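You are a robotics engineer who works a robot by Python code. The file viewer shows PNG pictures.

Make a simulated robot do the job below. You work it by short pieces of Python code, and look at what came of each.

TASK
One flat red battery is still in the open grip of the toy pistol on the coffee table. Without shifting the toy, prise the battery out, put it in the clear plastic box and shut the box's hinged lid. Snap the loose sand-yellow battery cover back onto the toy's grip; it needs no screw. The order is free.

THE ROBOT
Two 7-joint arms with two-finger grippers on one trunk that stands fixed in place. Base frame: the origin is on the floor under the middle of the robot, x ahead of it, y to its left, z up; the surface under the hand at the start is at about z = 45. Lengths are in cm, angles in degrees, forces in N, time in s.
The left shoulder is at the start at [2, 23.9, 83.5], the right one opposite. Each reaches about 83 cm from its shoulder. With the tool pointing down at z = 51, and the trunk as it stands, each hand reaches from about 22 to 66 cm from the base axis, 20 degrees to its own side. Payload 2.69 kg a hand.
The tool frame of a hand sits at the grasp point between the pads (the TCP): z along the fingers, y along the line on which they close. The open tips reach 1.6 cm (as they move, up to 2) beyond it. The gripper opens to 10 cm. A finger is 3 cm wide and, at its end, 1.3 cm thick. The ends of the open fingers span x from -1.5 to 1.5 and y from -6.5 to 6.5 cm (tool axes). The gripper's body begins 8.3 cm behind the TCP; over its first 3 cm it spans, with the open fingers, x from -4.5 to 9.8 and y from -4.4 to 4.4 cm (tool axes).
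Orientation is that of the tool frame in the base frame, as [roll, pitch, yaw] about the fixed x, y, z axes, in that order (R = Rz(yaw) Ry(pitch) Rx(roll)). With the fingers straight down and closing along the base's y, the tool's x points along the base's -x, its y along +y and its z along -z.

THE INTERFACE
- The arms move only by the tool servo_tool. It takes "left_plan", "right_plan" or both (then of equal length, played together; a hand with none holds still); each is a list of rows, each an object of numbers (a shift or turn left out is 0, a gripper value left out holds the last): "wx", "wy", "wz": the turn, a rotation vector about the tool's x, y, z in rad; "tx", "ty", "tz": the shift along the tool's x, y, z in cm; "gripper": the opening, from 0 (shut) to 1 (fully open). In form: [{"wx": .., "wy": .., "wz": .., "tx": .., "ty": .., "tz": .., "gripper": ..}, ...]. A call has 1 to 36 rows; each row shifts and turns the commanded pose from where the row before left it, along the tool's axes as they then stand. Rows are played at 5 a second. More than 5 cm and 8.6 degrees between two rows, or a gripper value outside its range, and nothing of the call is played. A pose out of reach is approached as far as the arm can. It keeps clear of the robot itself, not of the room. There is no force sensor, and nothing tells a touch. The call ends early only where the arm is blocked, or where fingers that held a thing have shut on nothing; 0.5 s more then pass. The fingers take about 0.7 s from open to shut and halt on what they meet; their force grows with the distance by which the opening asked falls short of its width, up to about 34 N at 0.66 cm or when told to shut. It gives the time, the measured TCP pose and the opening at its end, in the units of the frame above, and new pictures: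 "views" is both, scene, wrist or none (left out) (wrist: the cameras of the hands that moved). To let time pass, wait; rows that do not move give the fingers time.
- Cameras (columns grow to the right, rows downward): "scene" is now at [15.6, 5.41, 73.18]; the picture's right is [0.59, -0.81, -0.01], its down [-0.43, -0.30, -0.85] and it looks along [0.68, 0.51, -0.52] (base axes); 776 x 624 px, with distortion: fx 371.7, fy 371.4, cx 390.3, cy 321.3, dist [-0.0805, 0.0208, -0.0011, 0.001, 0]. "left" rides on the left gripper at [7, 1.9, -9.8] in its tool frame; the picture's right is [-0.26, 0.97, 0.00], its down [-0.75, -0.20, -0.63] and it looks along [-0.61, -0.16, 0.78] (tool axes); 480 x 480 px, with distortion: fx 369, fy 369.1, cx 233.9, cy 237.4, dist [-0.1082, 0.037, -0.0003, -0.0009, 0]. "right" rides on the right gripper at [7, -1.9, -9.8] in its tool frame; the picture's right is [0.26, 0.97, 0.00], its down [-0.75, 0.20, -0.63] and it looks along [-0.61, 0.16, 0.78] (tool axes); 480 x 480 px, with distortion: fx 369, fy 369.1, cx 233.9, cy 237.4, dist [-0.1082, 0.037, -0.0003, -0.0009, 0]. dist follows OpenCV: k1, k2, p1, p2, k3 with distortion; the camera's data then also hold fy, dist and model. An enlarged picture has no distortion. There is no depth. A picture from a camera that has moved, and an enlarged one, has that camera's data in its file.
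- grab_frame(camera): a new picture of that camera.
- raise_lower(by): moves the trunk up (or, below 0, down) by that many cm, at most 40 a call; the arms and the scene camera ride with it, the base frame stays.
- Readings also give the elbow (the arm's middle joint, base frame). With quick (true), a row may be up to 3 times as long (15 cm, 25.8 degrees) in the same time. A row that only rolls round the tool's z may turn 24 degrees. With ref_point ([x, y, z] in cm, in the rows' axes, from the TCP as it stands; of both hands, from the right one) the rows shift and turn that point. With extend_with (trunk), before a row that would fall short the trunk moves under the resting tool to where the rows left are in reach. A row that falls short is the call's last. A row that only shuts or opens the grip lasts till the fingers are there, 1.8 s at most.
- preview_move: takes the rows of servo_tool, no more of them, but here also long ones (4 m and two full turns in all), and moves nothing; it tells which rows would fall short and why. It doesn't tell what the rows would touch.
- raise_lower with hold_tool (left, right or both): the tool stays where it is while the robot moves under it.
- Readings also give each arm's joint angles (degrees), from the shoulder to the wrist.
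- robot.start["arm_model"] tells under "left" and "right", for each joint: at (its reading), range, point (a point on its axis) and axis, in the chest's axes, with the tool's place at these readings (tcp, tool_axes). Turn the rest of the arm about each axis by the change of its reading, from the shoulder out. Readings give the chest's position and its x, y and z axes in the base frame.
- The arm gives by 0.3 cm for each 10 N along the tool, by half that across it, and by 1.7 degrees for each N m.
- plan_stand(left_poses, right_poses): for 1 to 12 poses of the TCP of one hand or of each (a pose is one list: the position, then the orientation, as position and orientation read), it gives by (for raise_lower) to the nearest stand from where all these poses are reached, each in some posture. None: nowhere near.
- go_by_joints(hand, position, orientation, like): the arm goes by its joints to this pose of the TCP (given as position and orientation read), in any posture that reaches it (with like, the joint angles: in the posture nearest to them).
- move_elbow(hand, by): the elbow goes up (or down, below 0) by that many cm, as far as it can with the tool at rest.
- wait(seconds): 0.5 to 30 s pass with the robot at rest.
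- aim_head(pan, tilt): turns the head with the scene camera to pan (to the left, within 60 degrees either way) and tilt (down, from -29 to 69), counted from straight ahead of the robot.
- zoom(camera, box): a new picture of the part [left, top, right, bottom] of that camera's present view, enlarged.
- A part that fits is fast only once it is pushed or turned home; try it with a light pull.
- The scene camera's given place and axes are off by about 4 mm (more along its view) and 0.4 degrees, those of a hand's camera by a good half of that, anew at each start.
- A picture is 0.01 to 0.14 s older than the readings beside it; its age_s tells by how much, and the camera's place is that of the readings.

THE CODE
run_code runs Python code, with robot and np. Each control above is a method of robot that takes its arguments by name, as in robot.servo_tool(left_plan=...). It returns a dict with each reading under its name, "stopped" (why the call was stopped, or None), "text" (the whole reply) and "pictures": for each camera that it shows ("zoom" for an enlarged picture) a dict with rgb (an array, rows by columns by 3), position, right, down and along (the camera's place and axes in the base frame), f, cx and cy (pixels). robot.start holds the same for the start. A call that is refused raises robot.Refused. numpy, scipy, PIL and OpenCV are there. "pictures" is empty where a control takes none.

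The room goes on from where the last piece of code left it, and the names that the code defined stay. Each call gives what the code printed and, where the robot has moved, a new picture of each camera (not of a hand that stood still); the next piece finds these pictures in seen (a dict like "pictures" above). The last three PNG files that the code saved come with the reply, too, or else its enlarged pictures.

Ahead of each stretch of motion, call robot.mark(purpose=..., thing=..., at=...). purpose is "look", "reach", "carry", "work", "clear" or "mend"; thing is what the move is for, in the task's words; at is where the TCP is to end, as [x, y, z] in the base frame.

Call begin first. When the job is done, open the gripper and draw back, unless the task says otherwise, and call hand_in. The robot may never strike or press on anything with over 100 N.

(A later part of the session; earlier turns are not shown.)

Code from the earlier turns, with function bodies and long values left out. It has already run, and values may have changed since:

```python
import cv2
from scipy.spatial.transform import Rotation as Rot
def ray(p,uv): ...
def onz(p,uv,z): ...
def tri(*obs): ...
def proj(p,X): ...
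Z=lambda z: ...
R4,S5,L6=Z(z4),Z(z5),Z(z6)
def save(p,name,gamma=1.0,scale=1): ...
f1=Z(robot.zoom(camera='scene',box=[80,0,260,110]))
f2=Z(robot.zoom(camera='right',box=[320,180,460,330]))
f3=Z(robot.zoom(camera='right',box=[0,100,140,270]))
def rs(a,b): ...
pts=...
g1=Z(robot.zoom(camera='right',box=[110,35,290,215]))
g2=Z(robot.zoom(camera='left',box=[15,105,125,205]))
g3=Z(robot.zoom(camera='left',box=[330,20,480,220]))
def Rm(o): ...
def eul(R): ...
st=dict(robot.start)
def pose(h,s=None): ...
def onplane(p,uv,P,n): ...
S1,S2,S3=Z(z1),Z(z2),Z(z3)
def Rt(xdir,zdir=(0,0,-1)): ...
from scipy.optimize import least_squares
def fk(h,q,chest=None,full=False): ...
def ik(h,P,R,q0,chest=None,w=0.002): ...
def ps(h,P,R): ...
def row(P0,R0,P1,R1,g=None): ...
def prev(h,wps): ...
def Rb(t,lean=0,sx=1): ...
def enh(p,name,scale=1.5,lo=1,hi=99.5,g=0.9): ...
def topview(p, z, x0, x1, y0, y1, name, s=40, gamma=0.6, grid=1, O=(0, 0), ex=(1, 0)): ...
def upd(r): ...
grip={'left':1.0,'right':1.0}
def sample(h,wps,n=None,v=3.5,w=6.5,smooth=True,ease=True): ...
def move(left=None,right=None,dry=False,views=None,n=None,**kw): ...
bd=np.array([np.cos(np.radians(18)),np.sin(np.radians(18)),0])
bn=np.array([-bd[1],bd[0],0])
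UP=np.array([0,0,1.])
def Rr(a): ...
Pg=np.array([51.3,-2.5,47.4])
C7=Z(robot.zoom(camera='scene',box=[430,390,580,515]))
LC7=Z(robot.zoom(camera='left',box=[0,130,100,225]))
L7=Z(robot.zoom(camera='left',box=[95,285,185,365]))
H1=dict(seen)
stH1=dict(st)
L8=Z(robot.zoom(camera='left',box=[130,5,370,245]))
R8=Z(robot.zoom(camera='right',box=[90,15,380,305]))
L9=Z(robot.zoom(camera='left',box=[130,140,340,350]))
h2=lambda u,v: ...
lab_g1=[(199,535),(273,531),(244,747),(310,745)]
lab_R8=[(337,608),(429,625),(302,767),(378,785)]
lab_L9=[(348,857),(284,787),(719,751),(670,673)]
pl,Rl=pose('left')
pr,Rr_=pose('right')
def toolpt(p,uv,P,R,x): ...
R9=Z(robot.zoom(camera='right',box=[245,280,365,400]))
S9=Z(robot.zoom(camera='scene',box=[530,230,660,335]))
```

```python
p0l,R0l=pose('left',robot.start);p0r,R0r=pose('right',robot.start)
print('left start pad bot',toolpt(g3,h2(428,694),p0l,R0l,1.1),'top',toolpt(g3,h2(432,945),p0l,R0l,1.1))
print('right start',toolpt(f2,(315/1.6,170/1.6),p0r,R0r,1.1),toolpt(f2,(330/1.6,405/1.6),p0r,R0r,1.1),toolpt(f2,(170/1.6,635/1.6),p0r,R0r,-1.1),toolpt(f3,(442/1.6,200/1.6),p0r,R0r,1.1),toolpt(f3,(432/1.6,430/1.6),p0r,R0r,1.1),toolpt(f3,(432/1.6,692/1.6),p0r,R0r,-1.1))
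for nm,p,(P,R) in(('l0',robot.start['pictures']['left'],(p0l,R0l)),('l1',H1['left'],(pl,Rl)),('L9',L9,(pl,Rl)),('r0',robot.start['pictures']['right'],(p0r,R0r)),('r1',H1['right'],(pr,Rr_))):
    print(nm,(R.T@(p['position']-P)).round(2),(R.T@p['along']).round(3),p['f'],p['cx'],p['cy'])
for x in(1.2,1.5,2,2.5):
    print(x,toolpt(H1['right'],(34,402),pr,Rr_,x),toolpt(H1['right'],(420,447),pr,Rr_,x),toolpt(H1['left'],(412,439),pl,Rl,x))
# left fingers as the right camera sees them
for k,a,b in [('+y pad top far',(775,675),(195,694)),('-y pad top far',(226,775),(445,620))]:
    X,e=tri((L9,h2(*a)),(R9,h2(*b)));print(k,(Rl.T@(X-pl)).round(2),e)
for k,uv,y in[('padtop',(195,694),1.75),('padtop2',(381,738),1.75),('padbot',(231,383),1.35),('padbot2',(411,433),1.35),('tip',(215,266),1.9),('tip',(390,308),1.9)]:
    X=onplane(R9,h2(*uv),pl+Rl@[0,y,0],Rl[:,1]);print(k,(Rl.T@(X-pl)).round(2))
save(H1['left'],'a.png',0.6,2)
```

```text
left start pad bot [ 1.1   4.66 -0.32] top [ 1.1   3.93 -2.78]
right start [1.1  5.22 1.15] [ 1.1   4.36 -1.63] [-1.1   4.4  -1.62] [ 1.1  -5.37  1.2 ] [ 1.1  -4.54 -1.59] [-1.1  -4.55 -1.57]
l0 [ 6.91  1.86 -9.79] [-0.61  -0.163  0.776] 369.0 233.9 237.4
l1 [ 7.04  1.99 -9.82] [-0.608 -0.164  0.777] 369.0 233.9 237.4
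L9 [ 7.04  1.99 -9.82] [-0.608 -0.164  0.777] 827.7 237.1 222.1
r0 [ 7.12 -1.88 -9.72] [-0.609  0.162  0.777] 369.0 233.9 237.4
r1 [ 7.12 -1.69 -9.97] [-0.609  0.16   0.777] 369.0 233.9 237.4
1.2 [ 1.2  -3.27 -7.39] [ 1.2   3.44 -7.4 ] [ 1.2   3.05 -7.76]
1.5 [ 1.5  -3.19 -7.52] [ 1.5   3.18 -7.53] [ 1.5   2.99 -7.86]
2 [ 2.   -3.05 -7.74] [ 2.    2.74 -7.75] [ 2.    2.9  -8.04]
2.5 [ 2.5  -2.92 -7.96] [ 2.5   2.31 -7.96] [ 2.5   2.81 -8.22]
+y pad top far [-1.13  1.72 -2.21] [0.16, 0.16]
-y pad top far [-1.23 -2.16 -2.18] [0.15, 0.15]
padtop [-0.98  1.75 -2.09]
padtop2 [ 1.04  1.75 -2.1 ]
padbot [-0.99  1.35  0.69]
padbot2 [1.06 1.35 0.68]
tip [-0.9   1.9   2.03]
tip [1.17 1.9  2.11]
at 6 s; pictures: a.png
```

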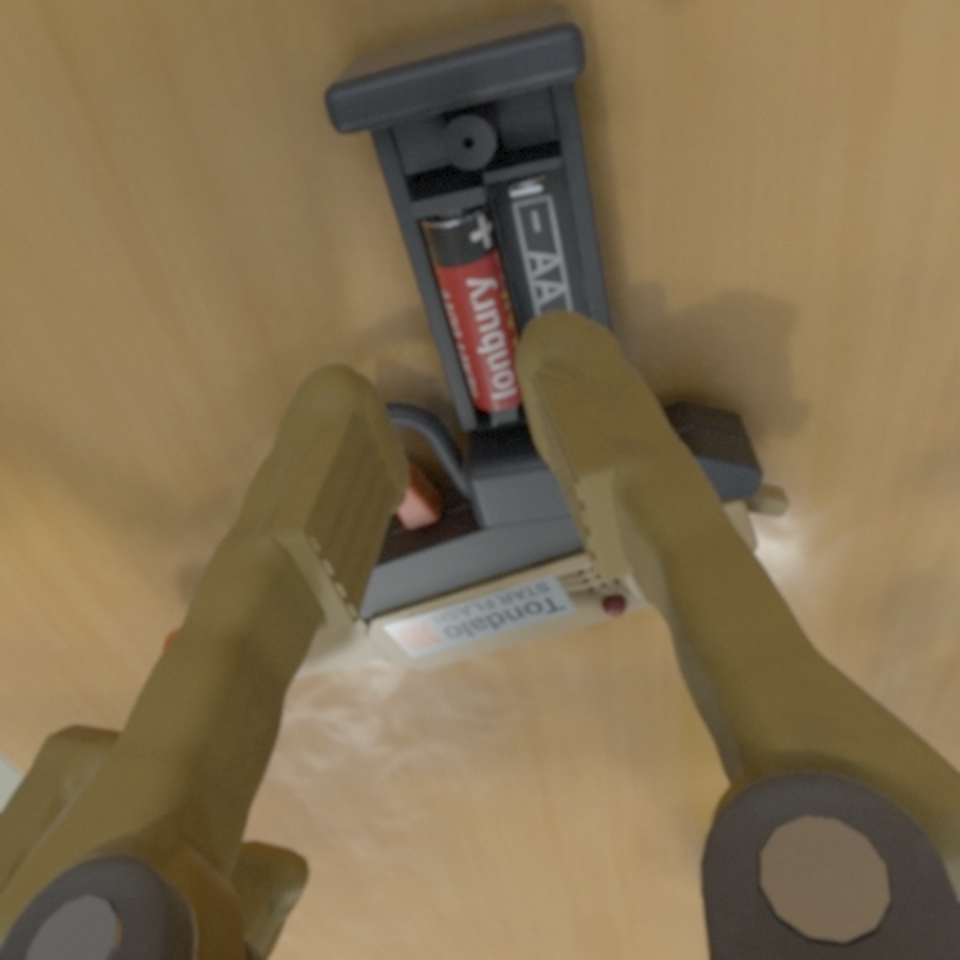

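```python
def nom(h):
    s=1 if h=='left' else -1
    a,b=np.radians(15),np.radians(39)
    r=np.array([-s*np.sin(a),np.cos(a),0]);al=np.array([-np.sin(b)*np.cos(a),-s*np.sin(b)*np.sin(a),np.cos(b)])
    return np.array([7.03,s*1.88,-9.8]),np.stack([r,np.cross(al,r),al],1)
def camT(p):
    M=np.stack([p['right'],p['down'],p['along']],1);U,_,V=np.linalg.svd(M);return np.array(p['position'],float),U@V
def mul(A,B): return A[0]+A[1]@B[0],A[1]@B[1]
def inv(A): return -A[1].T@A[0],A[1].T
def dT(v): return np.array(v[:3]),Rot.from_rotvec(np.radians(v[3:])).as_matrix()
def ndir(p,uv):
    q=dict(p);q.update(position=np.zeros(3),right=[1,0,0],down=[0,1,0],along=[0,0,1]);d=ray(q,uv)[1];return d[:2]/d[2]
SP=robot.start['pictures']
views={'l0':('left',SP['left'],pose('left',robot.start)),'r0':('right',SP['right'],pose('right',robot.start)),'s0':('scene',SP['scene'],None),
'l1':('left',L7,(np.array([28.61,32.04,70.76]),Rm([-179.9,-0.4,-179.9]))),'s1':('scene',C7,None),
'l2':('left',H1['left'],pose('left',stH1)),'r2':('right',H1['right'],pose('right',stH1)),'s2':('scene',H1['scene'],None)}
obs=[]
def ob(v,p,name,uv,s=1.0,k=1): obs.append((v,name,ndir(p,((uv[0]+.5)/k-.5,(uv[1]+.5)/k-.5)),s/p['f']))
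for i in range(4):
    ob('r0',g1,f'lab{i}',lab_g1[i],k=2);ob('r2',R8,f'lab{i}',lab_R8[i],k=2);ob('l2',L9,f'lab{i}',lab_L9[i],k=2)
    ob('s0',S1,f'lab{i}',[(571,303),(513,293),(521,206),(469,202)][i],2.5)
for v,p,uv,k in[('r0',R4,(711,571),2),('s0',S5,(262,300),1.5),('l0',L6,(645,467),2),('l2',L8,(415,287),2),('l1',L7,(346,252),1),('s2',S9,(262,547),1.5)]: ob(v,p,'post',uv,k=k)
ob('l2',L8,'minus',(545,442),k=2);ob('r0',R4,'minus',(502,511),k=2)
ob('l2',L8,'rect',(572,393),k=2);ob('r0',R4,'rect',(534,544),k=2)
ob('r0',g1,'muz',(192,78),k=2);ob('r2',R8,'muz',(582,77),k=2)
for v,p,uv,k in[('r0',R4,(258,357),2),('s0',S5,(746,567),1.5),('l0',L6,(254,447),2),('s2',S9,(701,757),1.5),('r2',R8,(608,786),2)]: ob(v,p,'H',uv,1.5,k=k)
for nm,a,b,c,d in[('c_n-',(471,550),(155,332),(514,604),(52,153)),('c_n+',(128,219),(714,325),(69,232),(392,147)),('c_s+',(139,167),(686,380),(83,158),(371,184)),('c_s-',(491,495),(110,386),(541,527),(23,188)),('c_t+',(160,144),(689,421),(105,133),(373,208))]:
    ob('s0',S2,nm,a,2);ob('l0',g2,nm,b,1.2,k=2);ob('s1',C7,nm,c,2);ob('l1',LC7,nm,d,1.5)
# finger points: (hand view, opening, side, part, xsign)
F=lambda *a:('F',)+a
ob('s0',f1,F('l0',10,1,'top',1),(122,92),4,1.3);ob('s0',f1,F('l0',10,1,'top',-1),(325,130),4,1.3);ob('s0',f1,F('l0',10,1,'bot',1),(193,387),4,1.3);ob('s0',f1,F('l0',10,1,'bot',-1),(375,402),4,1.3)
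ob('l0',g3,F('l0',10,1,'bot',1),(428,694),1.5,2);ob('l0',g3,F('l0',10,1,'top',1),(432,945),2.5,2)
for p,s,pt,x,uv in[(f2,1,'bot',1,(315,170)),(f2,1,'top',1,(330,405)),(f2,1,'top',-1,(170,635)),(f3,-1,'bot',1,(442,200)),(f3,-1,'top',1,(432,430)),(f3,-1,'top',-1,(432,692))]: ob('r0',p,F('r0',10,s,pt,x),uv,2.5,1.6)
for s,pt,x,uv in[(-1,'top',1,(108,572)),(-1,'bot',1,(222,303)),(-1,'top',-1,(226,775)),(1,'top',1,(727,452)),(1,'bot',1,(622,212)),(1,'top',-1,(775,675))]: ob('l2',L9,F('l2',2.4,s,pt,x),uv,2,2)
for s,pt,x,uv in[(-1,'top',1,(130,627)),(-1,'bot',1,(182,470)),(-1,'top',-1,(120,808)),(1,'top',1,(826,778)),(1,'bot',1,(781,612)),(1,'top',-1,(742,932))]: ob('r2',R8,F('r2',6,s,pt,x),uv,1.5,2)
for s,pt,x,uv in[(1,'top',-1,(193,694)),(1,'top',1,(381,738)),(1,'bot',-1,(231,383)),(1,'bot',1,(411,433)),(-1,'top',-1,(445,620))]: ob('r2',R9,F('l2',2.4,s,pt,x),uv,2.5,2)
ob('r2',H1['right'],F('r2',6,-1,'piv',1),(34,402),1.5);ob('r2',H1['right'],F('r2',6,1,'piv',1),(421,447),1.5);ob('l2',H1['left'],F('l2',2.4,1,'piv',1),(824,878),1.5,2)
def bundle():
    vs=list(views);pn=sorted({o[1] for o in obs if isinstance(o[1],str)});ops=sorted({o[1][2] for o in obs if not isinstance(o[1],str)}-{10})
    X0=[]
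    for n in pn:
        A=np.zeros((3,3));b=np.zeros(3)
        for o in obs:
            if o[1]==n:
                c,R=camT(views[o[0]][1]);d=R@np.r_[o[2],1];d/=np.linalg.norm(d);M=np.eye(3)-np.outer(d,d);A+=M;b+=M@c
        X0.append(np.linalg.solve(A,b))
    x0=np.r_[np.zeros(18+6*len(vs)),np.ravel(X0),[3.1,-7.6,1.5,1.05,4.2,-2.2,1.05,5,0.5],[(o-10)*3.3 for o in ops]]
    CT={v:camT(views[v][1]) for v in vs}
    def unpack(x):
        mo={h:x[6*i:6*i+6] for i,h in enumerate(('left','right','scene'))};k=18
        C={};T={};res=[]
        for h in mo: res+=list(mo[h]/(np.array([.2,.2,.25,.22,.22,.22]) if h!='scene' else np.array([.3,.3,.5,.35,.35,.35])))
        for v in vs:
            h,p,tp=views[v];n=x[k:k+6];k+=6;res+=list(n/np.array([.07]*3+[.08]*3))
            B=mul(CT[v],dT(n));C[v]=mul(B,dT(mo[h]))
            if tp is not None:
                T[v]=mul(B,inv(nom(h)));res+=list((T[v][0]-tp[0])/.07)+list(np.degrees(Rot.from_matrix(T[v][1]@tp[1].T).as_rotvec())/.1)
        X={n:x[k+3*i:k+3*i+3] for i,n in enumerate(pn)};k+=3*len(pn)
        fg=x[k:k+9];th=dict(zip(ops,x[k+9:]));th[10]=0
        return mo,C,T,X,fg,th,res
    def f(x):
        mo,C,T,X,fg,th,res=unpack(x)
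        for v,n,d,s in obs:
            if isinstance(n,str):W=X[n]
            else:
                _,hv,op,sd,pt,xs=n
                q={'piv':(fg[2],fg[0],fg[1]),'top':fg[3:6],'bot':fg[6:9]}[pt];a=np.radians(th[op]);dy,dz=q[1]-fg[0],q[2]-fg[1]
                W=T[hv][0]+T[hv][1]@[xs*q[0],sd*(fg[0]+dy*np.cos(a)+dz*np.sin(a)),fg[1]+dz*np.cos(a)-dy*np.sin(a)]
            c=C[v][1].T@(W-C[v][0]);res+=list((c[:2]/c[2]-d)/s)
        return np.array(res)
    s=least_squares(f,x0,loss='soft_l1',f_scale=1.5)
    rr=s.fun[-2*len(obs):].reshape(-1,2)
    for o,e in zip(obs,rr):
        if np.abs(e).max()>2.2: print('big',o[0],o[1],e.round(1))
    print('rms',rr.std().round(2))
    return unpack(s.x)[:6]
mo,CV,TV,XP,fg,th=bundle()
for h in mo:print(h,mo[h].round(2))
print(fg.round(2),th)
for n in XP:print(n,XP[n].round(2))
for v in TV:print(v,TV[v][0].round(2),eul(TV[v][1]).round(1))
```

```text
big r2 ('F', 'r2', 6, 1, 'top', -1) [-2.2 -1.5]
rms 0.49
left [ 0.14 -0.35 -0.06 -0.12  0.01 -0.01]
right [ 0.08  0.26  0.04  0.05 -0.01 -0.16]
scene [ 0.29 -0.12  0.08  0.19 -0.02 -0.48]
[ 3.22 -7.47  1.16  1.03  4.31 -2.1   1.04  5.1   0.58] {2.4: np.float64(-25.073157830240035), 6: np.float64(-12.881760981338932), 10: 0}
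H [59.42  6.48 46.71]
c_n+ [33.95 13.92 45.14]
c_n- [32.01  6.04 45.12]
c_s+ [34.11 13.88 46.69]
c_s- [32.14  6.04 46.66]
c_t+ [34.59 13.75 46.94]
lab0 [55.97 -2.18 48.16]
lab1 [55.44 -0.59 48.13]
lab2 [61.26 -0.45 48.15]
lab3 [60.77  1.14 48.19]
minus [61.37 10.13 45.62]
muz [46.75 -3.63 46.7 ]
post [60.36 12.61 47.67]
rect [61.74 10.66 45.64]
l0 [28.71 32.01 76.22] [-179.9   -0.3 -179.9]
r0 [42.81  5.39 80.12] [-1.8e+02  1.0e-01  1.8e+02]
l1 [28.68 32.04 70.75] [-179.9   -0.4 -179.9]
l2 [59.83  8.85 52.56] [-1.767e+02 -1.000e-01  9.500e+01]
r2 [49.23 -3.06 54.18] [ 179.9   16.9 -162.3]
at 6 s; pictures: none, as the robot has not moved
```

```python
def cor(p,k):
    C=CV[k] if k in CV else mul(camT(p),dT(mo[k]))
    q=dict(p);q.update(position=C[0],right=C[1][:,0],down=C[1][:,1],along=C[1][:,2]);return q
def sc(uv,k): return ((uv[0]+.5)/k-.5,(uv[1]+.5)/k-.5)
cL8,cS9,cR4,cR8,cS5,cg1=cor(L8,'l2'),cor(S9,'s2'),cor(R4,'r0'),cor(R8,'r2'),cor(S5,'s0'),cor(g1,'r0')
def fitline(rs_,r=0,x0=(60,-0.08,46.3)):
    def f(x):
        P=np.array([x[0],9,x[2]]);a=np.array([x[1],1,0]);o=[]
        for c,d in rs_:
            n=np.cross(a,d);n/=np.linalg.norm(n);e=(P-c)@n;o.append(abs(e)-x[3] if r else e)
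        return o
    s=least_squares(f,list(x0)+([r] if r else []));return s.x.round(3),s.fun.round(2)
RR=lambda p,k,*uvs:[ray(p,sc(uv,k)) for uv in uvs]
print('battery',fitline(RR(cL8,2,(328,456),(349,530),(424,792),(468,498),(447,425),(505,660))+RR(cS9,1.5,(443,649),(752,718))+RR(cR4,2,(212,432),(515,480)),0.7,(59.8,-.08,46.3)))
print('near wall top in',fitline(RR(cL8,2,(262,254),(316,440),(428,825))+RR(cS9,1.5,(166,671),(420,731),(720,806))+RR(cR4,2,(789,400),(150,297)),x0=(58.8,-.08,46.2)))
print('far wall top in',fitline(RR(cL8,2,(577,170),(646,620))+RR(cS9,1.5,(400,617),(750,697))+RR(cR4,2,(190,535),(595,605)),x0=(62,-.08,46.2)))
print('far wall top out',fitline(RR(cL8,2,(622,160),(688,650))+RR(cS9,1.5,(385,607),(760,693))+RR(cR4,2,(115,554),(715,654)),x0=(62.5,-.08,46.2)))
for k,(a,b) in pts.items(): print(k,tri((cR4,sc(a,2)),(cS5,sc(b,1.5))))
print('sight',tri((cg1,h2(108,236)),(cR8,h2(351,240))),'rail front',tri((cg1,h2(133,222)),(cR8,h2(397,249))))
topview(cR8,46.65,42,56,-24,-10,'a.png',s=65,ex=bd)
topview(cL8,46.3,56,65,3,16,'b.png',s=70)
topview(cg1,46.9,42,56,-24,-10,'c.png',s=65,ex=bd)
```

```text
battery (array([59.762, -0.074, 46.379,  0.71 ]), array([-0.02, -0.01,  0.02,  0.02, -0.02,  0.01, -0.01,  0.03,  0.  ,
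       -0.04]))
near wall top in (array([58.918, -0.075, 46.227]), array([ 0.04,  0.02, -0.02,  0.  ,  0.03,  0.01, -0.07,  0.01]))
far wall top in (array([62.255, -0.063, 46.312]), array([ 0.02,  0.04,  0.01,  0.04, -0.04, -0.05]))
far wall top out (array([62.736, -0.069, 46.208]), array([ 0.02,  0.  ,  0.01,  0.01, -0.01, -0.03]))
post (array([60.35, 12.6 , 47.69]), [0.01, 0.01])
wall bot out (array([58.25, 13.14, 45.18]), [0.03, 0.03])
wall top out (array([58.24, 13.12, 46.03]), [0.02, 0.02])
wall top in (array([58.5 , 13.13, 46.27]), [0.01, 0.01])
endwall near in (array([59.14, 11.1 , 46.61]), [0.0, 0.0])
endwall near out (array([59.1 , 11.4 , 46.62]), [0.01, 0.01])
endwall far out (array([60.4 , 11.5 , 46.83]), [0.02, 0.02])
endwall far in (array([60.42, 11.2 , 46.84]), [0.04, 0.04])
H (array([59.43,  6.47, 46.69]), [0.01, 0.01])
Y (array([59.17,  9.16, 46.72]), [0.01, 0.01])
farslot + wall far in (array([62.44,  6.12, 46.82]), [0.02, 0.02])
farslot + wall far out (array([62.46,  5.8 , 46.85]), [0.03, 0.03])
spring wall far (array([60.84,  5.61, 46.81]), [0.0, 0.0])
spring wall near (array([59.25,  5.48, 46.84]), [0.01, 0.01])
base top near in (array([58.05, 13.3 , 47.97]), [0.0, 0.0])
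block top near (array([59.13,  4.67, 47.74]), [0.01, 0.01])
ramp top far (array([60.95, 11.01, 47.32]), [0.22, 0.22])
farslot - wall far (array([61.98, 11.81, 46.84]), [0.0, 0.0])
sight (array([50.29, -5.03, 46.84]), [0.0, 0.0]) rail front (array([49.78, -4.49, 47.2 ]), [0.04, 0.04])
at 6 s; pictures: a.png, b.png, c.png
```

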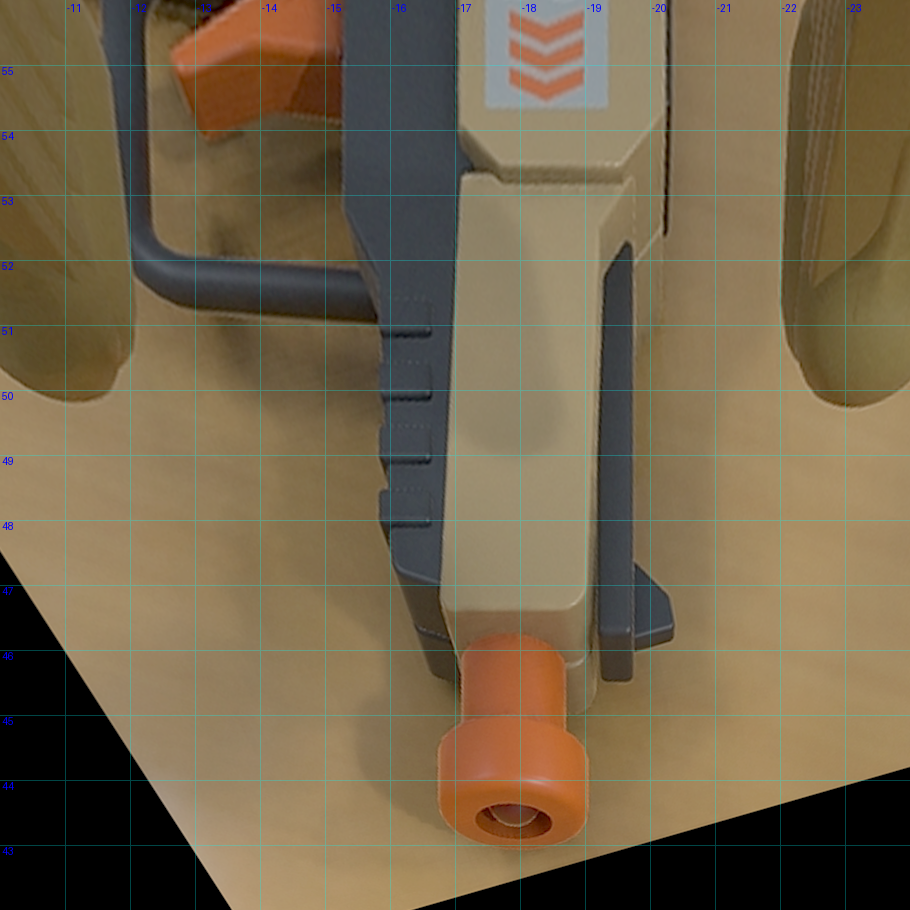

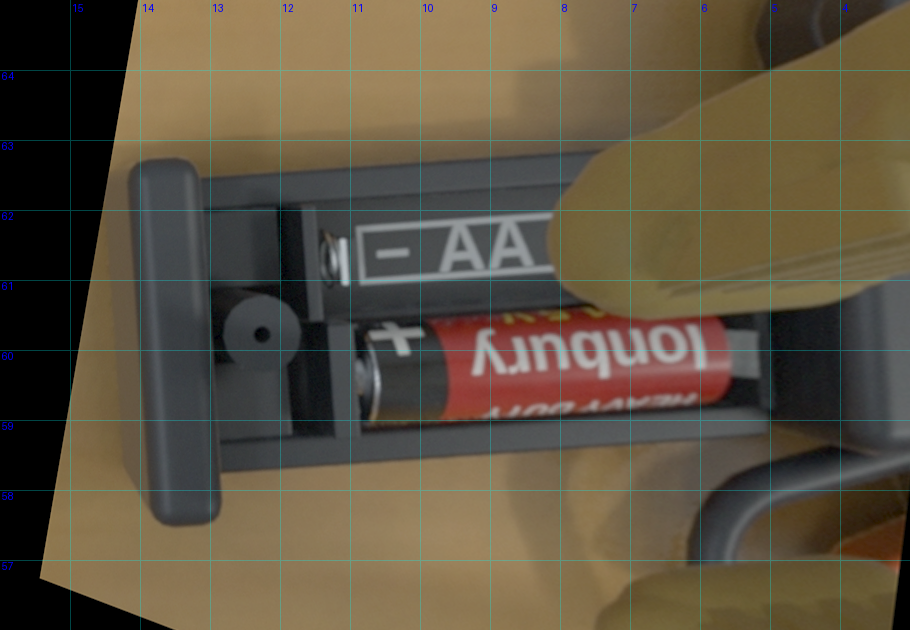

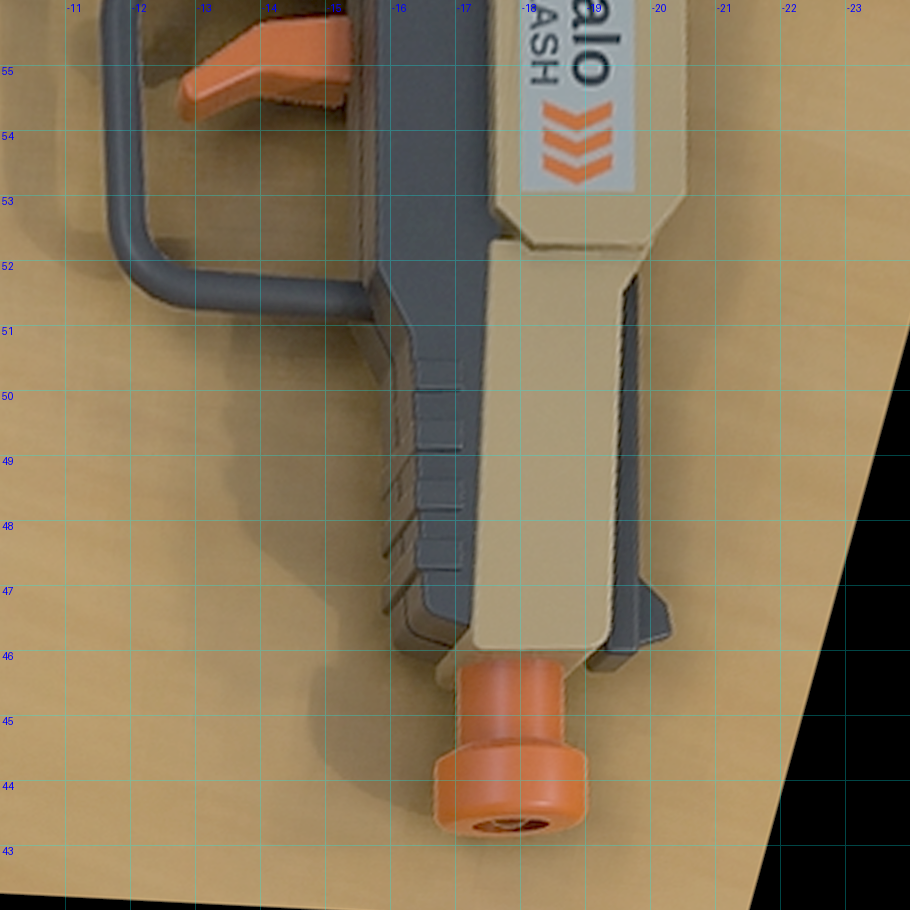

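```python
ga=np.radians(4.1);gd=np.array([-np.sin(ga),np.cos(ga),0]);gn=np.array([np.cos(ga),np.sin(ga),0])
cmd={'left':TV['l2'],'right':TV['r2']}
Pg=48.55*bd-17.92*bn+47.65*UP
Bc=np.array([59.77,8.9,46.36])
robot.mark(purpose='reach',thing='toy pistol (hold its barrel to steady it)',at=[float(v) for v in Pg.round(1)])
Lw=[(Bc-3.2*Rb(4)[:,2],Rb(4),0.21)]
Rw=[(Pg-3.2*Rr(17)[:,2],Rr(17),0.52),(Pg,Rr(17),0.52)]
if 'every' in move(left=Lw,right=Rw,dry=True,v=1.3):
    r=move(left=Lw,right=Rw,v=1.3)
    G0={c:robot.grab_frame(camera=c)['pictures'][c] for c in('right','left')}
    topview(cor(G0['right'],'right'),46.9,42,56,-24,-10,'a.png',s=65,ex=bd)
```

```text
6 rows: every row is in reach
left at [60.12  8.91 49.51] [-176.0, -0.1, 93.9] w 2.12 err [ 0.13 -0.01 -0.04] [ 0.1  0.  -0.2] q [102.1, -14.6, 1.0, 37.9, 3.4, -66.6, -73.0]
right at [51.72 -2.11 47.64] [-179.8, 17.2, -161.5] w 5.21 err [ 0.01 -0.07 -0.01] [-0.1 -0.2  0.4] q [93.5, 15.2, 67.4, 89.6, 76.1, 59.3, -117.4]
t 7.9 stopped None chest [1.38, -0.14, 77.91]
at 8 s; pictures: scene, right, left, a.png
```

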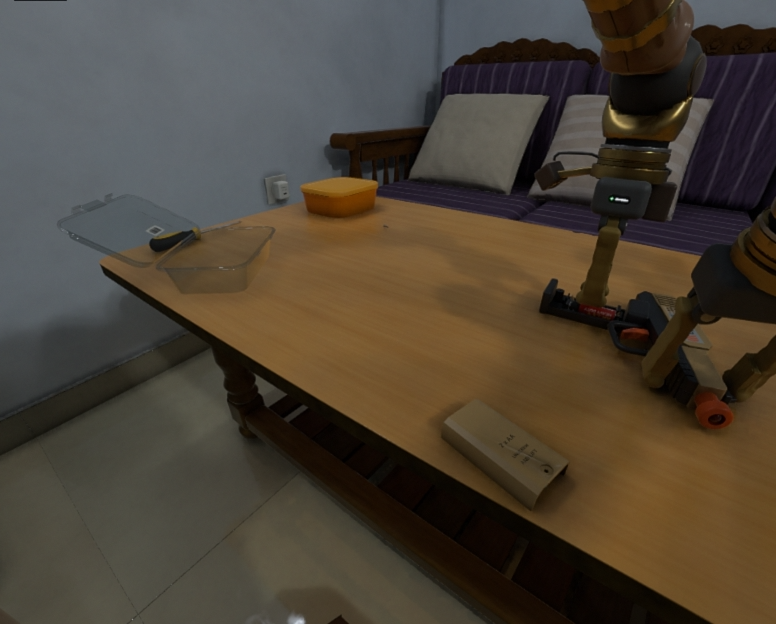

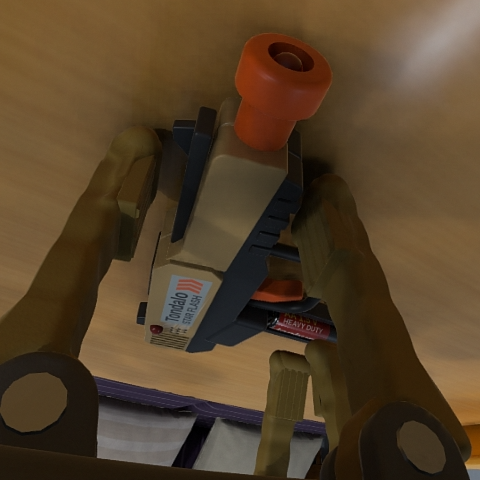

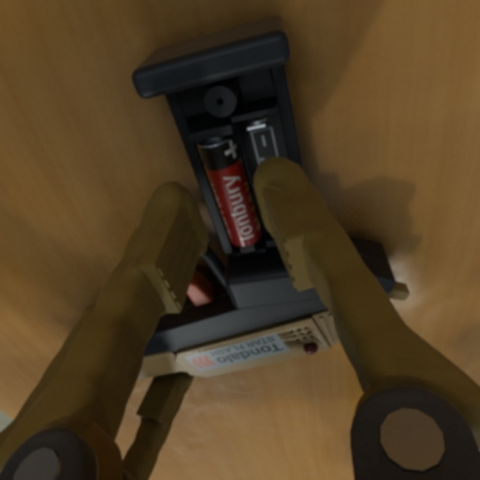

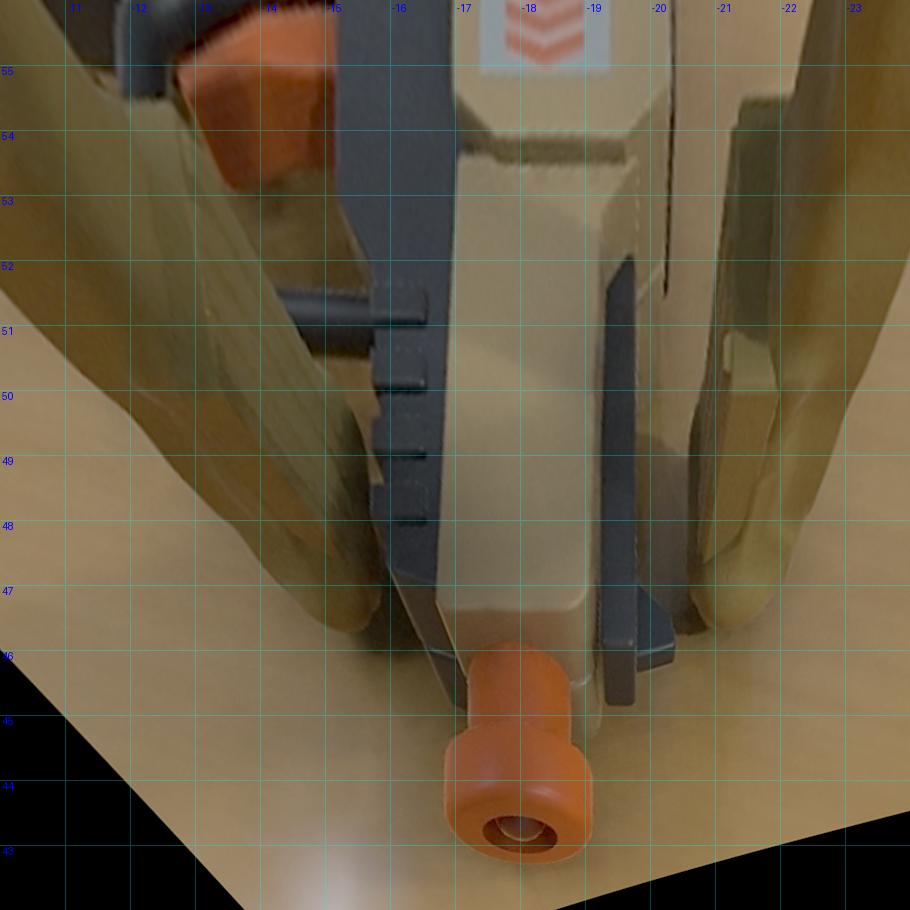

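```python
S10=Z(robot.zoom(camera='scene',box=[530,250,776,445]))
L10=Z(robot.zoom(camera='left',box=[120,20,360,260]))
robot.mark(purpose='work',thing='toy pistol (hold it still)',at=[float(v) for v in Pg.round(1)])
def setg(h,g):
    r=upd(robot.servo_tool(**{h+'_plan':[{'gripper':g}]}));grip[h]=g
    print(h,st[h+'_position'],st[h+'_orientation'],'w',st[h+'_width'],r['stopped'],'t',r['time_s']);return r
setg('right',0.27)
S11=Z(robot.zoom(camera='scene',box=[530,250,776,445]))
L11=Z(robot.zoom(camera='left',box=[120,20,360,260]))
R11=Z(robot.zoom(camera='right',box=[245,290,365,410]))
def shift(a,b,box):
    x0,y0,x1,y1=box;A=cv2.cvtColor(a['rgb'],cv2.COLOR_RGB2GRAY).astype(np.float32);B=cv2.cvtColor(b['rgb'],cv2.COLOR_RGB2GRAY).astype(np.float32)
    m=cv2.matchTemplate(B,A[y0:y1,x0:x1],cv2.TM_CCOEFF_NORMED);_,mx,_,l=cv2.minMaxLoc(m);return l[0]-x0,l[1]-y0,round(mx,2)
print(shift(L10,L11,(150,120,300,260)),L11['f'])
save(S11,'a.png',0.55,1.5);save(L11,'b.png',0.55,2);save(R11,'c.png',0.55,2)
```

```text
right [51.72, -2.07, 47.64] [-179.8, 17.2, -161.6] w 3.9 None t 8.6
(-2, 2, 0.98) 705.4
at 9 s; pictures: scene, right, a.png, b.png, c.png
```

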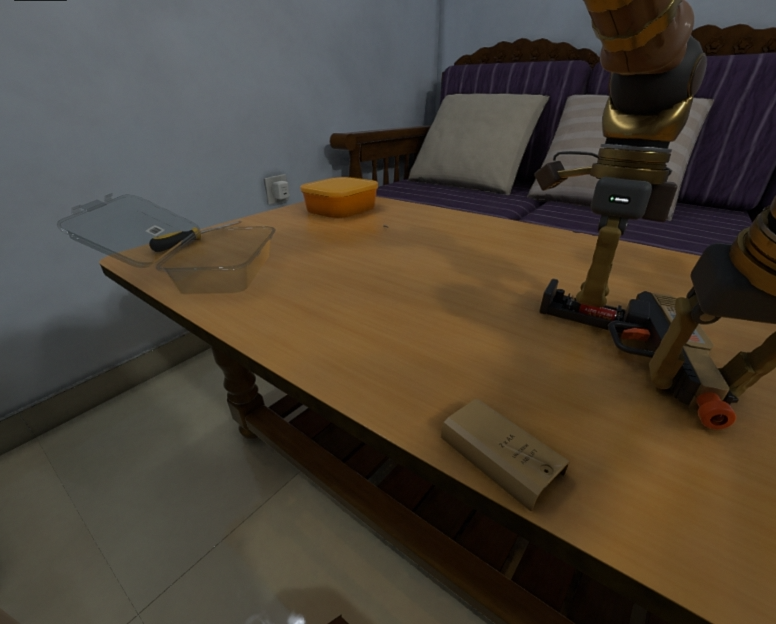

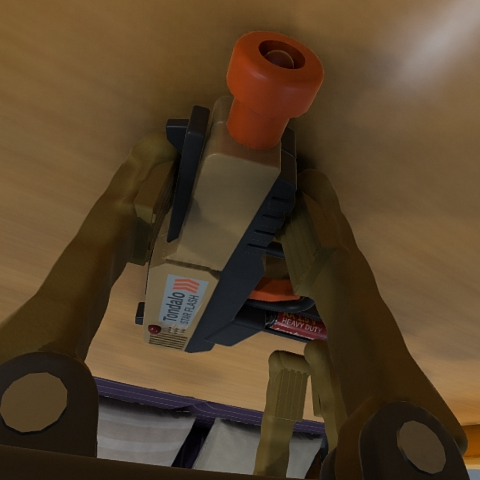

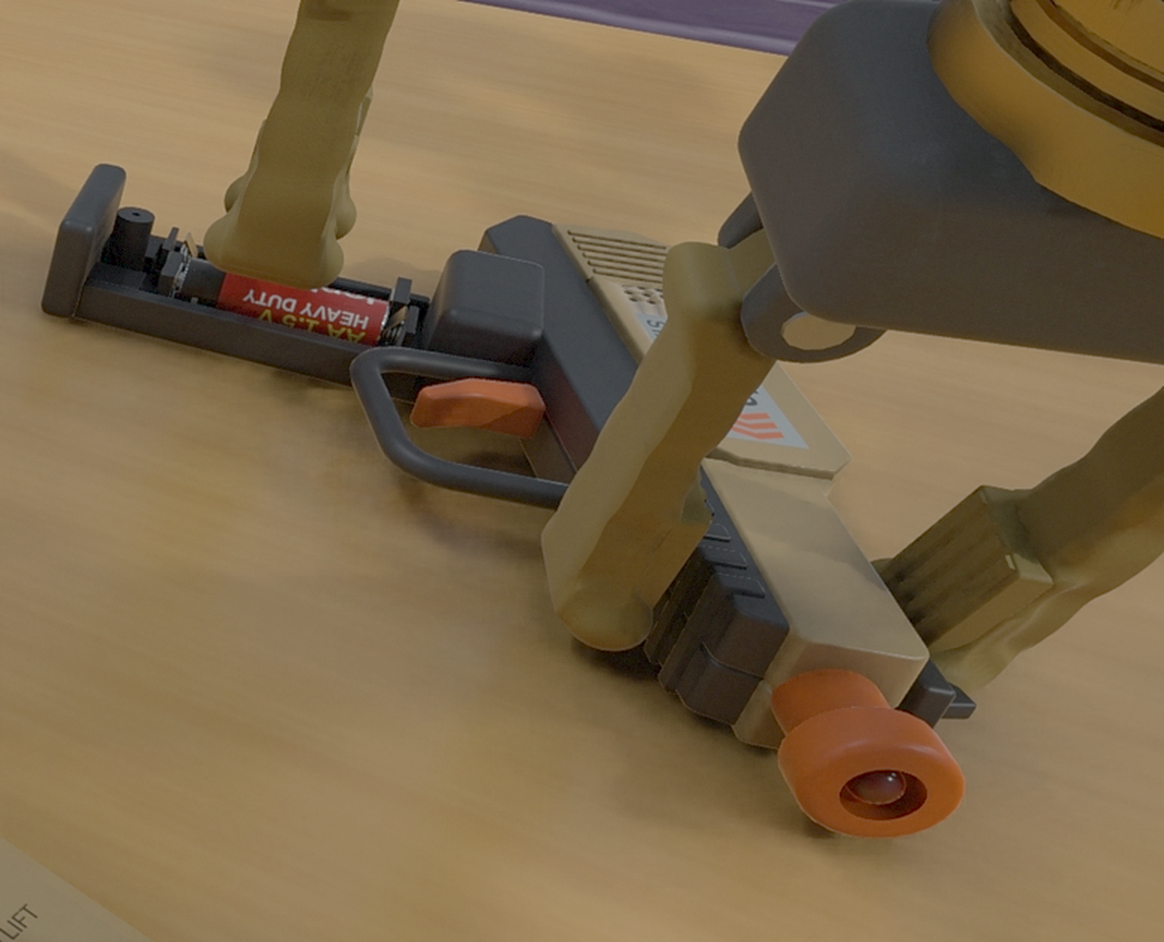

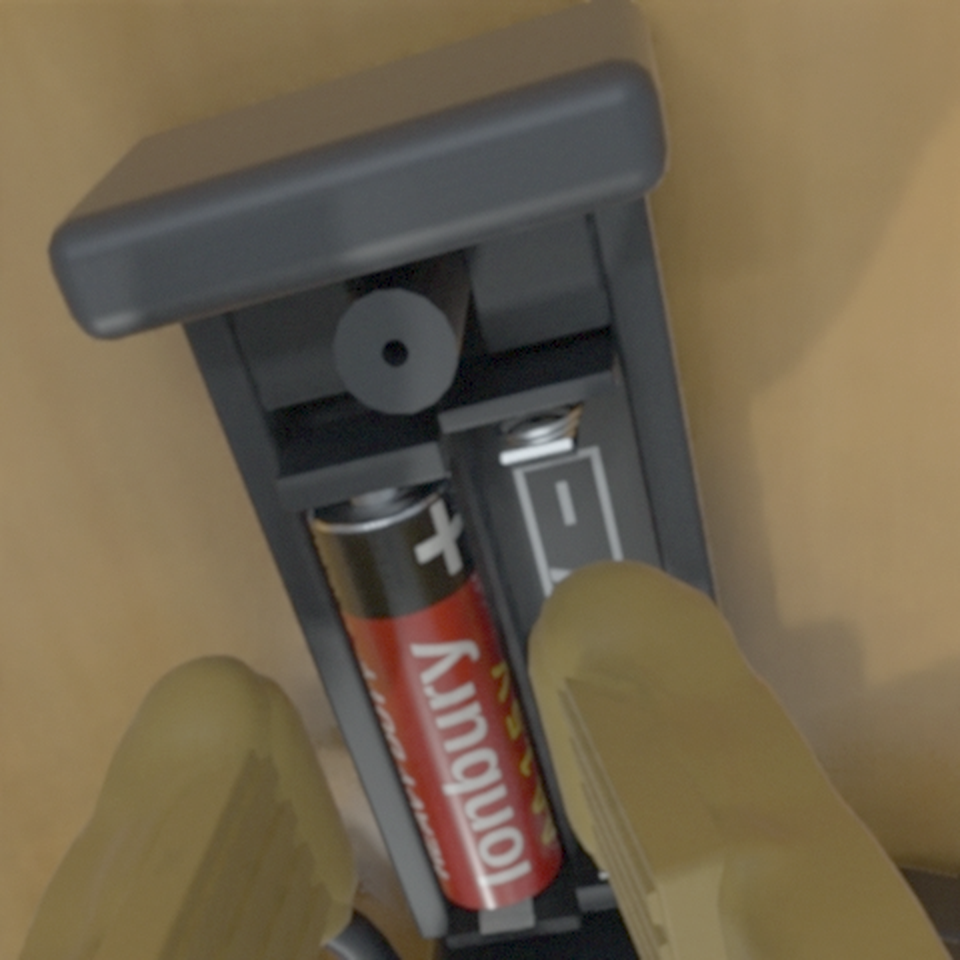

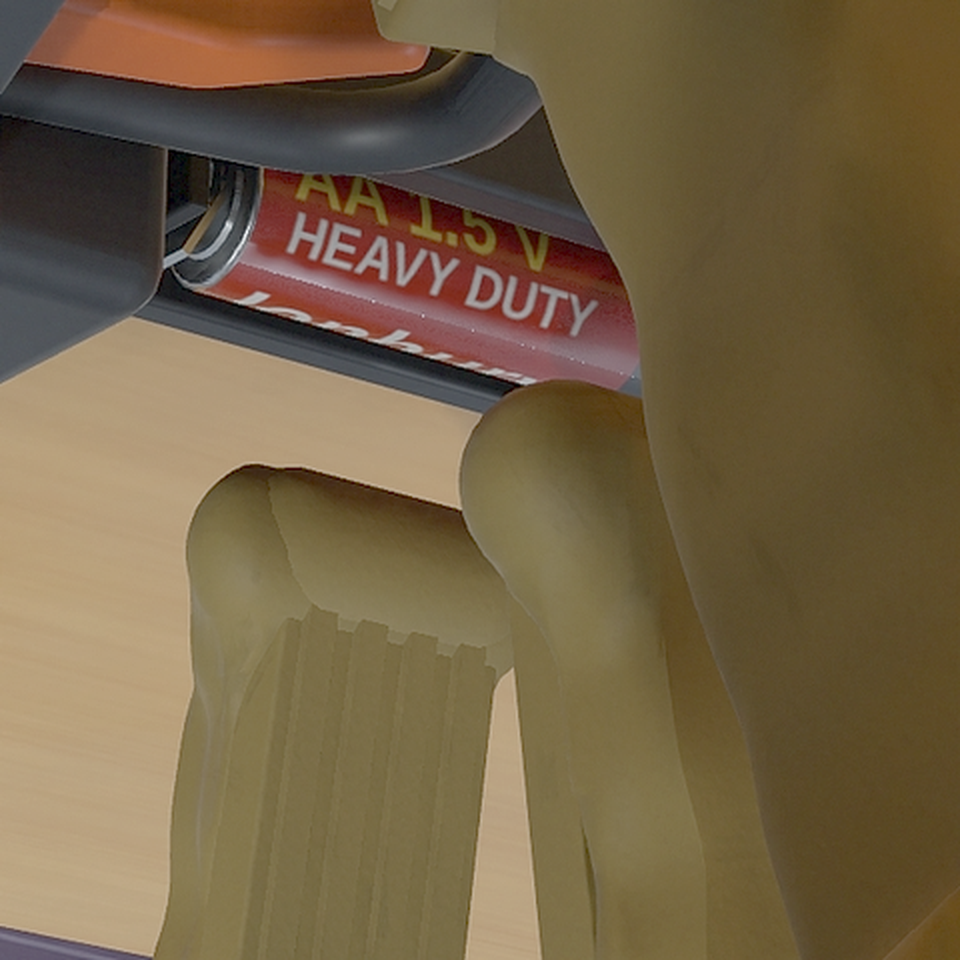

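```python
def incam(p,h):
    C=mul(nom(h),dT(mo[h]));q=dict(p);q.update(position=C[0],right=C[1][:,0],down=C[1][:,1],along=C[1][:,2]);return q
def withpose(p,h,T):
    C=mul(T,mul(nom(h),dT(mo[h])));q=dict(p);q.update(position=C[0],right=C[1][:,0],down=C[1][:,1],along=C[1][:,2]);return q
def est(h,p):
    A=mul(camT(p),inv(nom(h)));B=pose(h)
    return (A[0]+B[0])/2,Rot.from_matrix([A[1],B[1]]).mean().as_matrix()
TL=est('left',L11);print(TL[0].round(2),eul(TL[1]).round(1),cmd['left'][0].round(2))
cL11=withpose(L11,'left',TL);S12=Z(robot.zoom(camera='scene',box=[532,255,652,345]));cS12=cor(S12,'s2');cS11=cor(S11,'s2')
print('post',onz(cL11,h2(395,352),47.67).round(2),'minus',onz(cL11,h2(566,502),45.62).round(2))
print('battery edges',[onz(cL11,h2(*uv),46.38).round(2) for uv in[(310,525),(338,608),(447,897),(473,575),(562,865)]])
cR11=withpose(R11,'right',est('right',R11))
print('H',onplane(cR11,h2(308,238),[59.40,6.45,0],gn).round(2))
for nm,p,uv,y in[('near tip R',cR11,h2(600,388),-1.85),('far tip R',cR11,h2(380,490),1.85),('near tip S',cS11,sc((262,280),1.5),-1.85)]:
    X=onplane(p,uv,TL[0]+TL[1]@[0,y,0],TL[1][:,1]);print(nm,X.round(2),(TL[1].T@(X-TL[0])).round(2),ray(p,uv)[1].round(2))
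print('wall R',onplane(cR11,h2(520,223),[58.88,9,0],gn).round(2))
tl=incam(L11,'left')
print('inner faces',[onz(tl,h2(*uv),1.2).round(2) for uv in[(300,720),(348,850),(533,690),(565,815)]])
save(S12,'a.png',0.55,1.5)
```

```text
[60.14  8.95 49.54] [-176.   -0.   94.] [59.99  8.92 49.55]
post [60.38 12.6  47.67] minus [61.41 10.14 45.62]
battery edges [array([58.96, 10.66, 46.38]), array([59.01,  9.72, 46.38]), array([59.35,  5.73, 46.38]), array([60.44,  9.87, 46.38]), array([60.78,  6.04, 46.38])]
H [59.4   6.46 46.69]
near tip R [58.2   8.29 47.7 ] [-0.52 -1.85  1.97] [ 0.67  0.67 -0.33]
far tip R [61.84  9.25 47.48] [0.19 1.85 1.93] [ 0.72  0.62 -0.3 ]
near tip S [58.17  8.84 47.78] [ 0.03 -1.85  1.89] [ 0.9   0.08 -0.43]
wall R [58.93  8.24 46.2 ]
inner faces [array([ 0.87, -1.08,  1.2 ]), array([-0.68, -1.12,  1.2 ]), array([0.63, 1.04, 1.2 ]), array([-0.81,  1.02,  1.2 ])]
at 9 s; pictures: a.png
```

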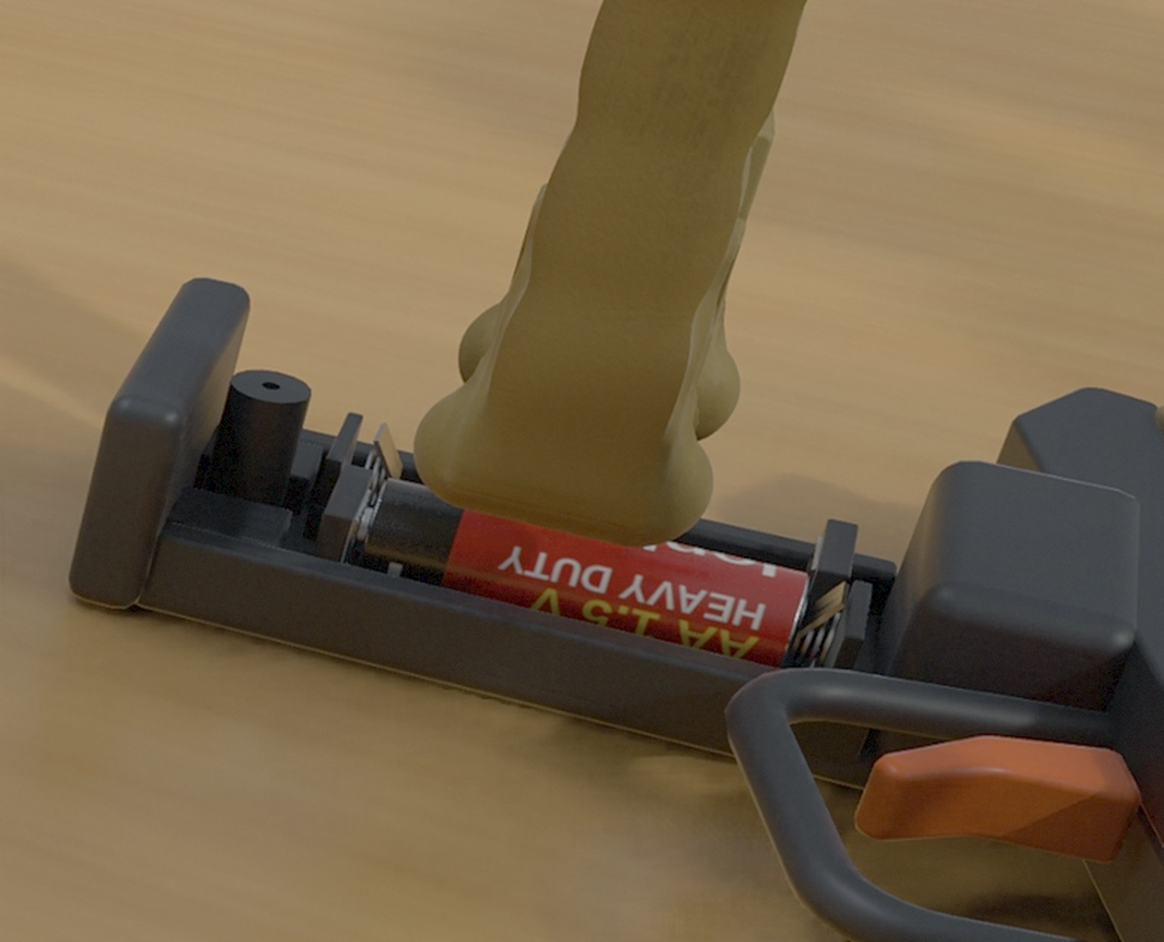

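```python
ga=np.radians(4.5);gd=np.array([-np.sin(ga),np.cos(ga),0]);gn=np.array([np.cos(ga),np.sin(ga),0])
cmd['left']=TL
Pb=np.array([59.94,8.85,47.92])
robot.mark(purpose='reach',thing='red battery',at=[float(v) for v in Pb])
Lw=[(Pb,Rb(5))]
if 'every' in move(left=Lw,dry=True,n=3):
    r=move(left=Lw,n=3)
    S13=Z(robot.zoom(camera='scene',box=[532,255,652,345]))
    L13=Z(robot.zoom(camera='left',box=[110,50,350,290]))
    R13=Z(robot.zoom(camera='right',box=[245,290,365,410]))
    save(S13,'a.png',0.55,1.5);save(L13,'b.png',0.55,2);save(R13,'c.png',0.55,2)
```

```text
3 rows: every row is in reach
left at [60.09  8.74 48.11] [-174.6, 0.1, 94.5] w 2.12 err [ 0.15 -0.11  0.19] [-0.1  0.4 -0. ] q [97.9, -14.4, 0.6, 32.7, 3.1, -69.2, -72.4]
t 10.0 stopped None chest [1.38, -0.14, 77.91]
at 10 s; pictures: scene, left, a.png, b.png, c.png
```

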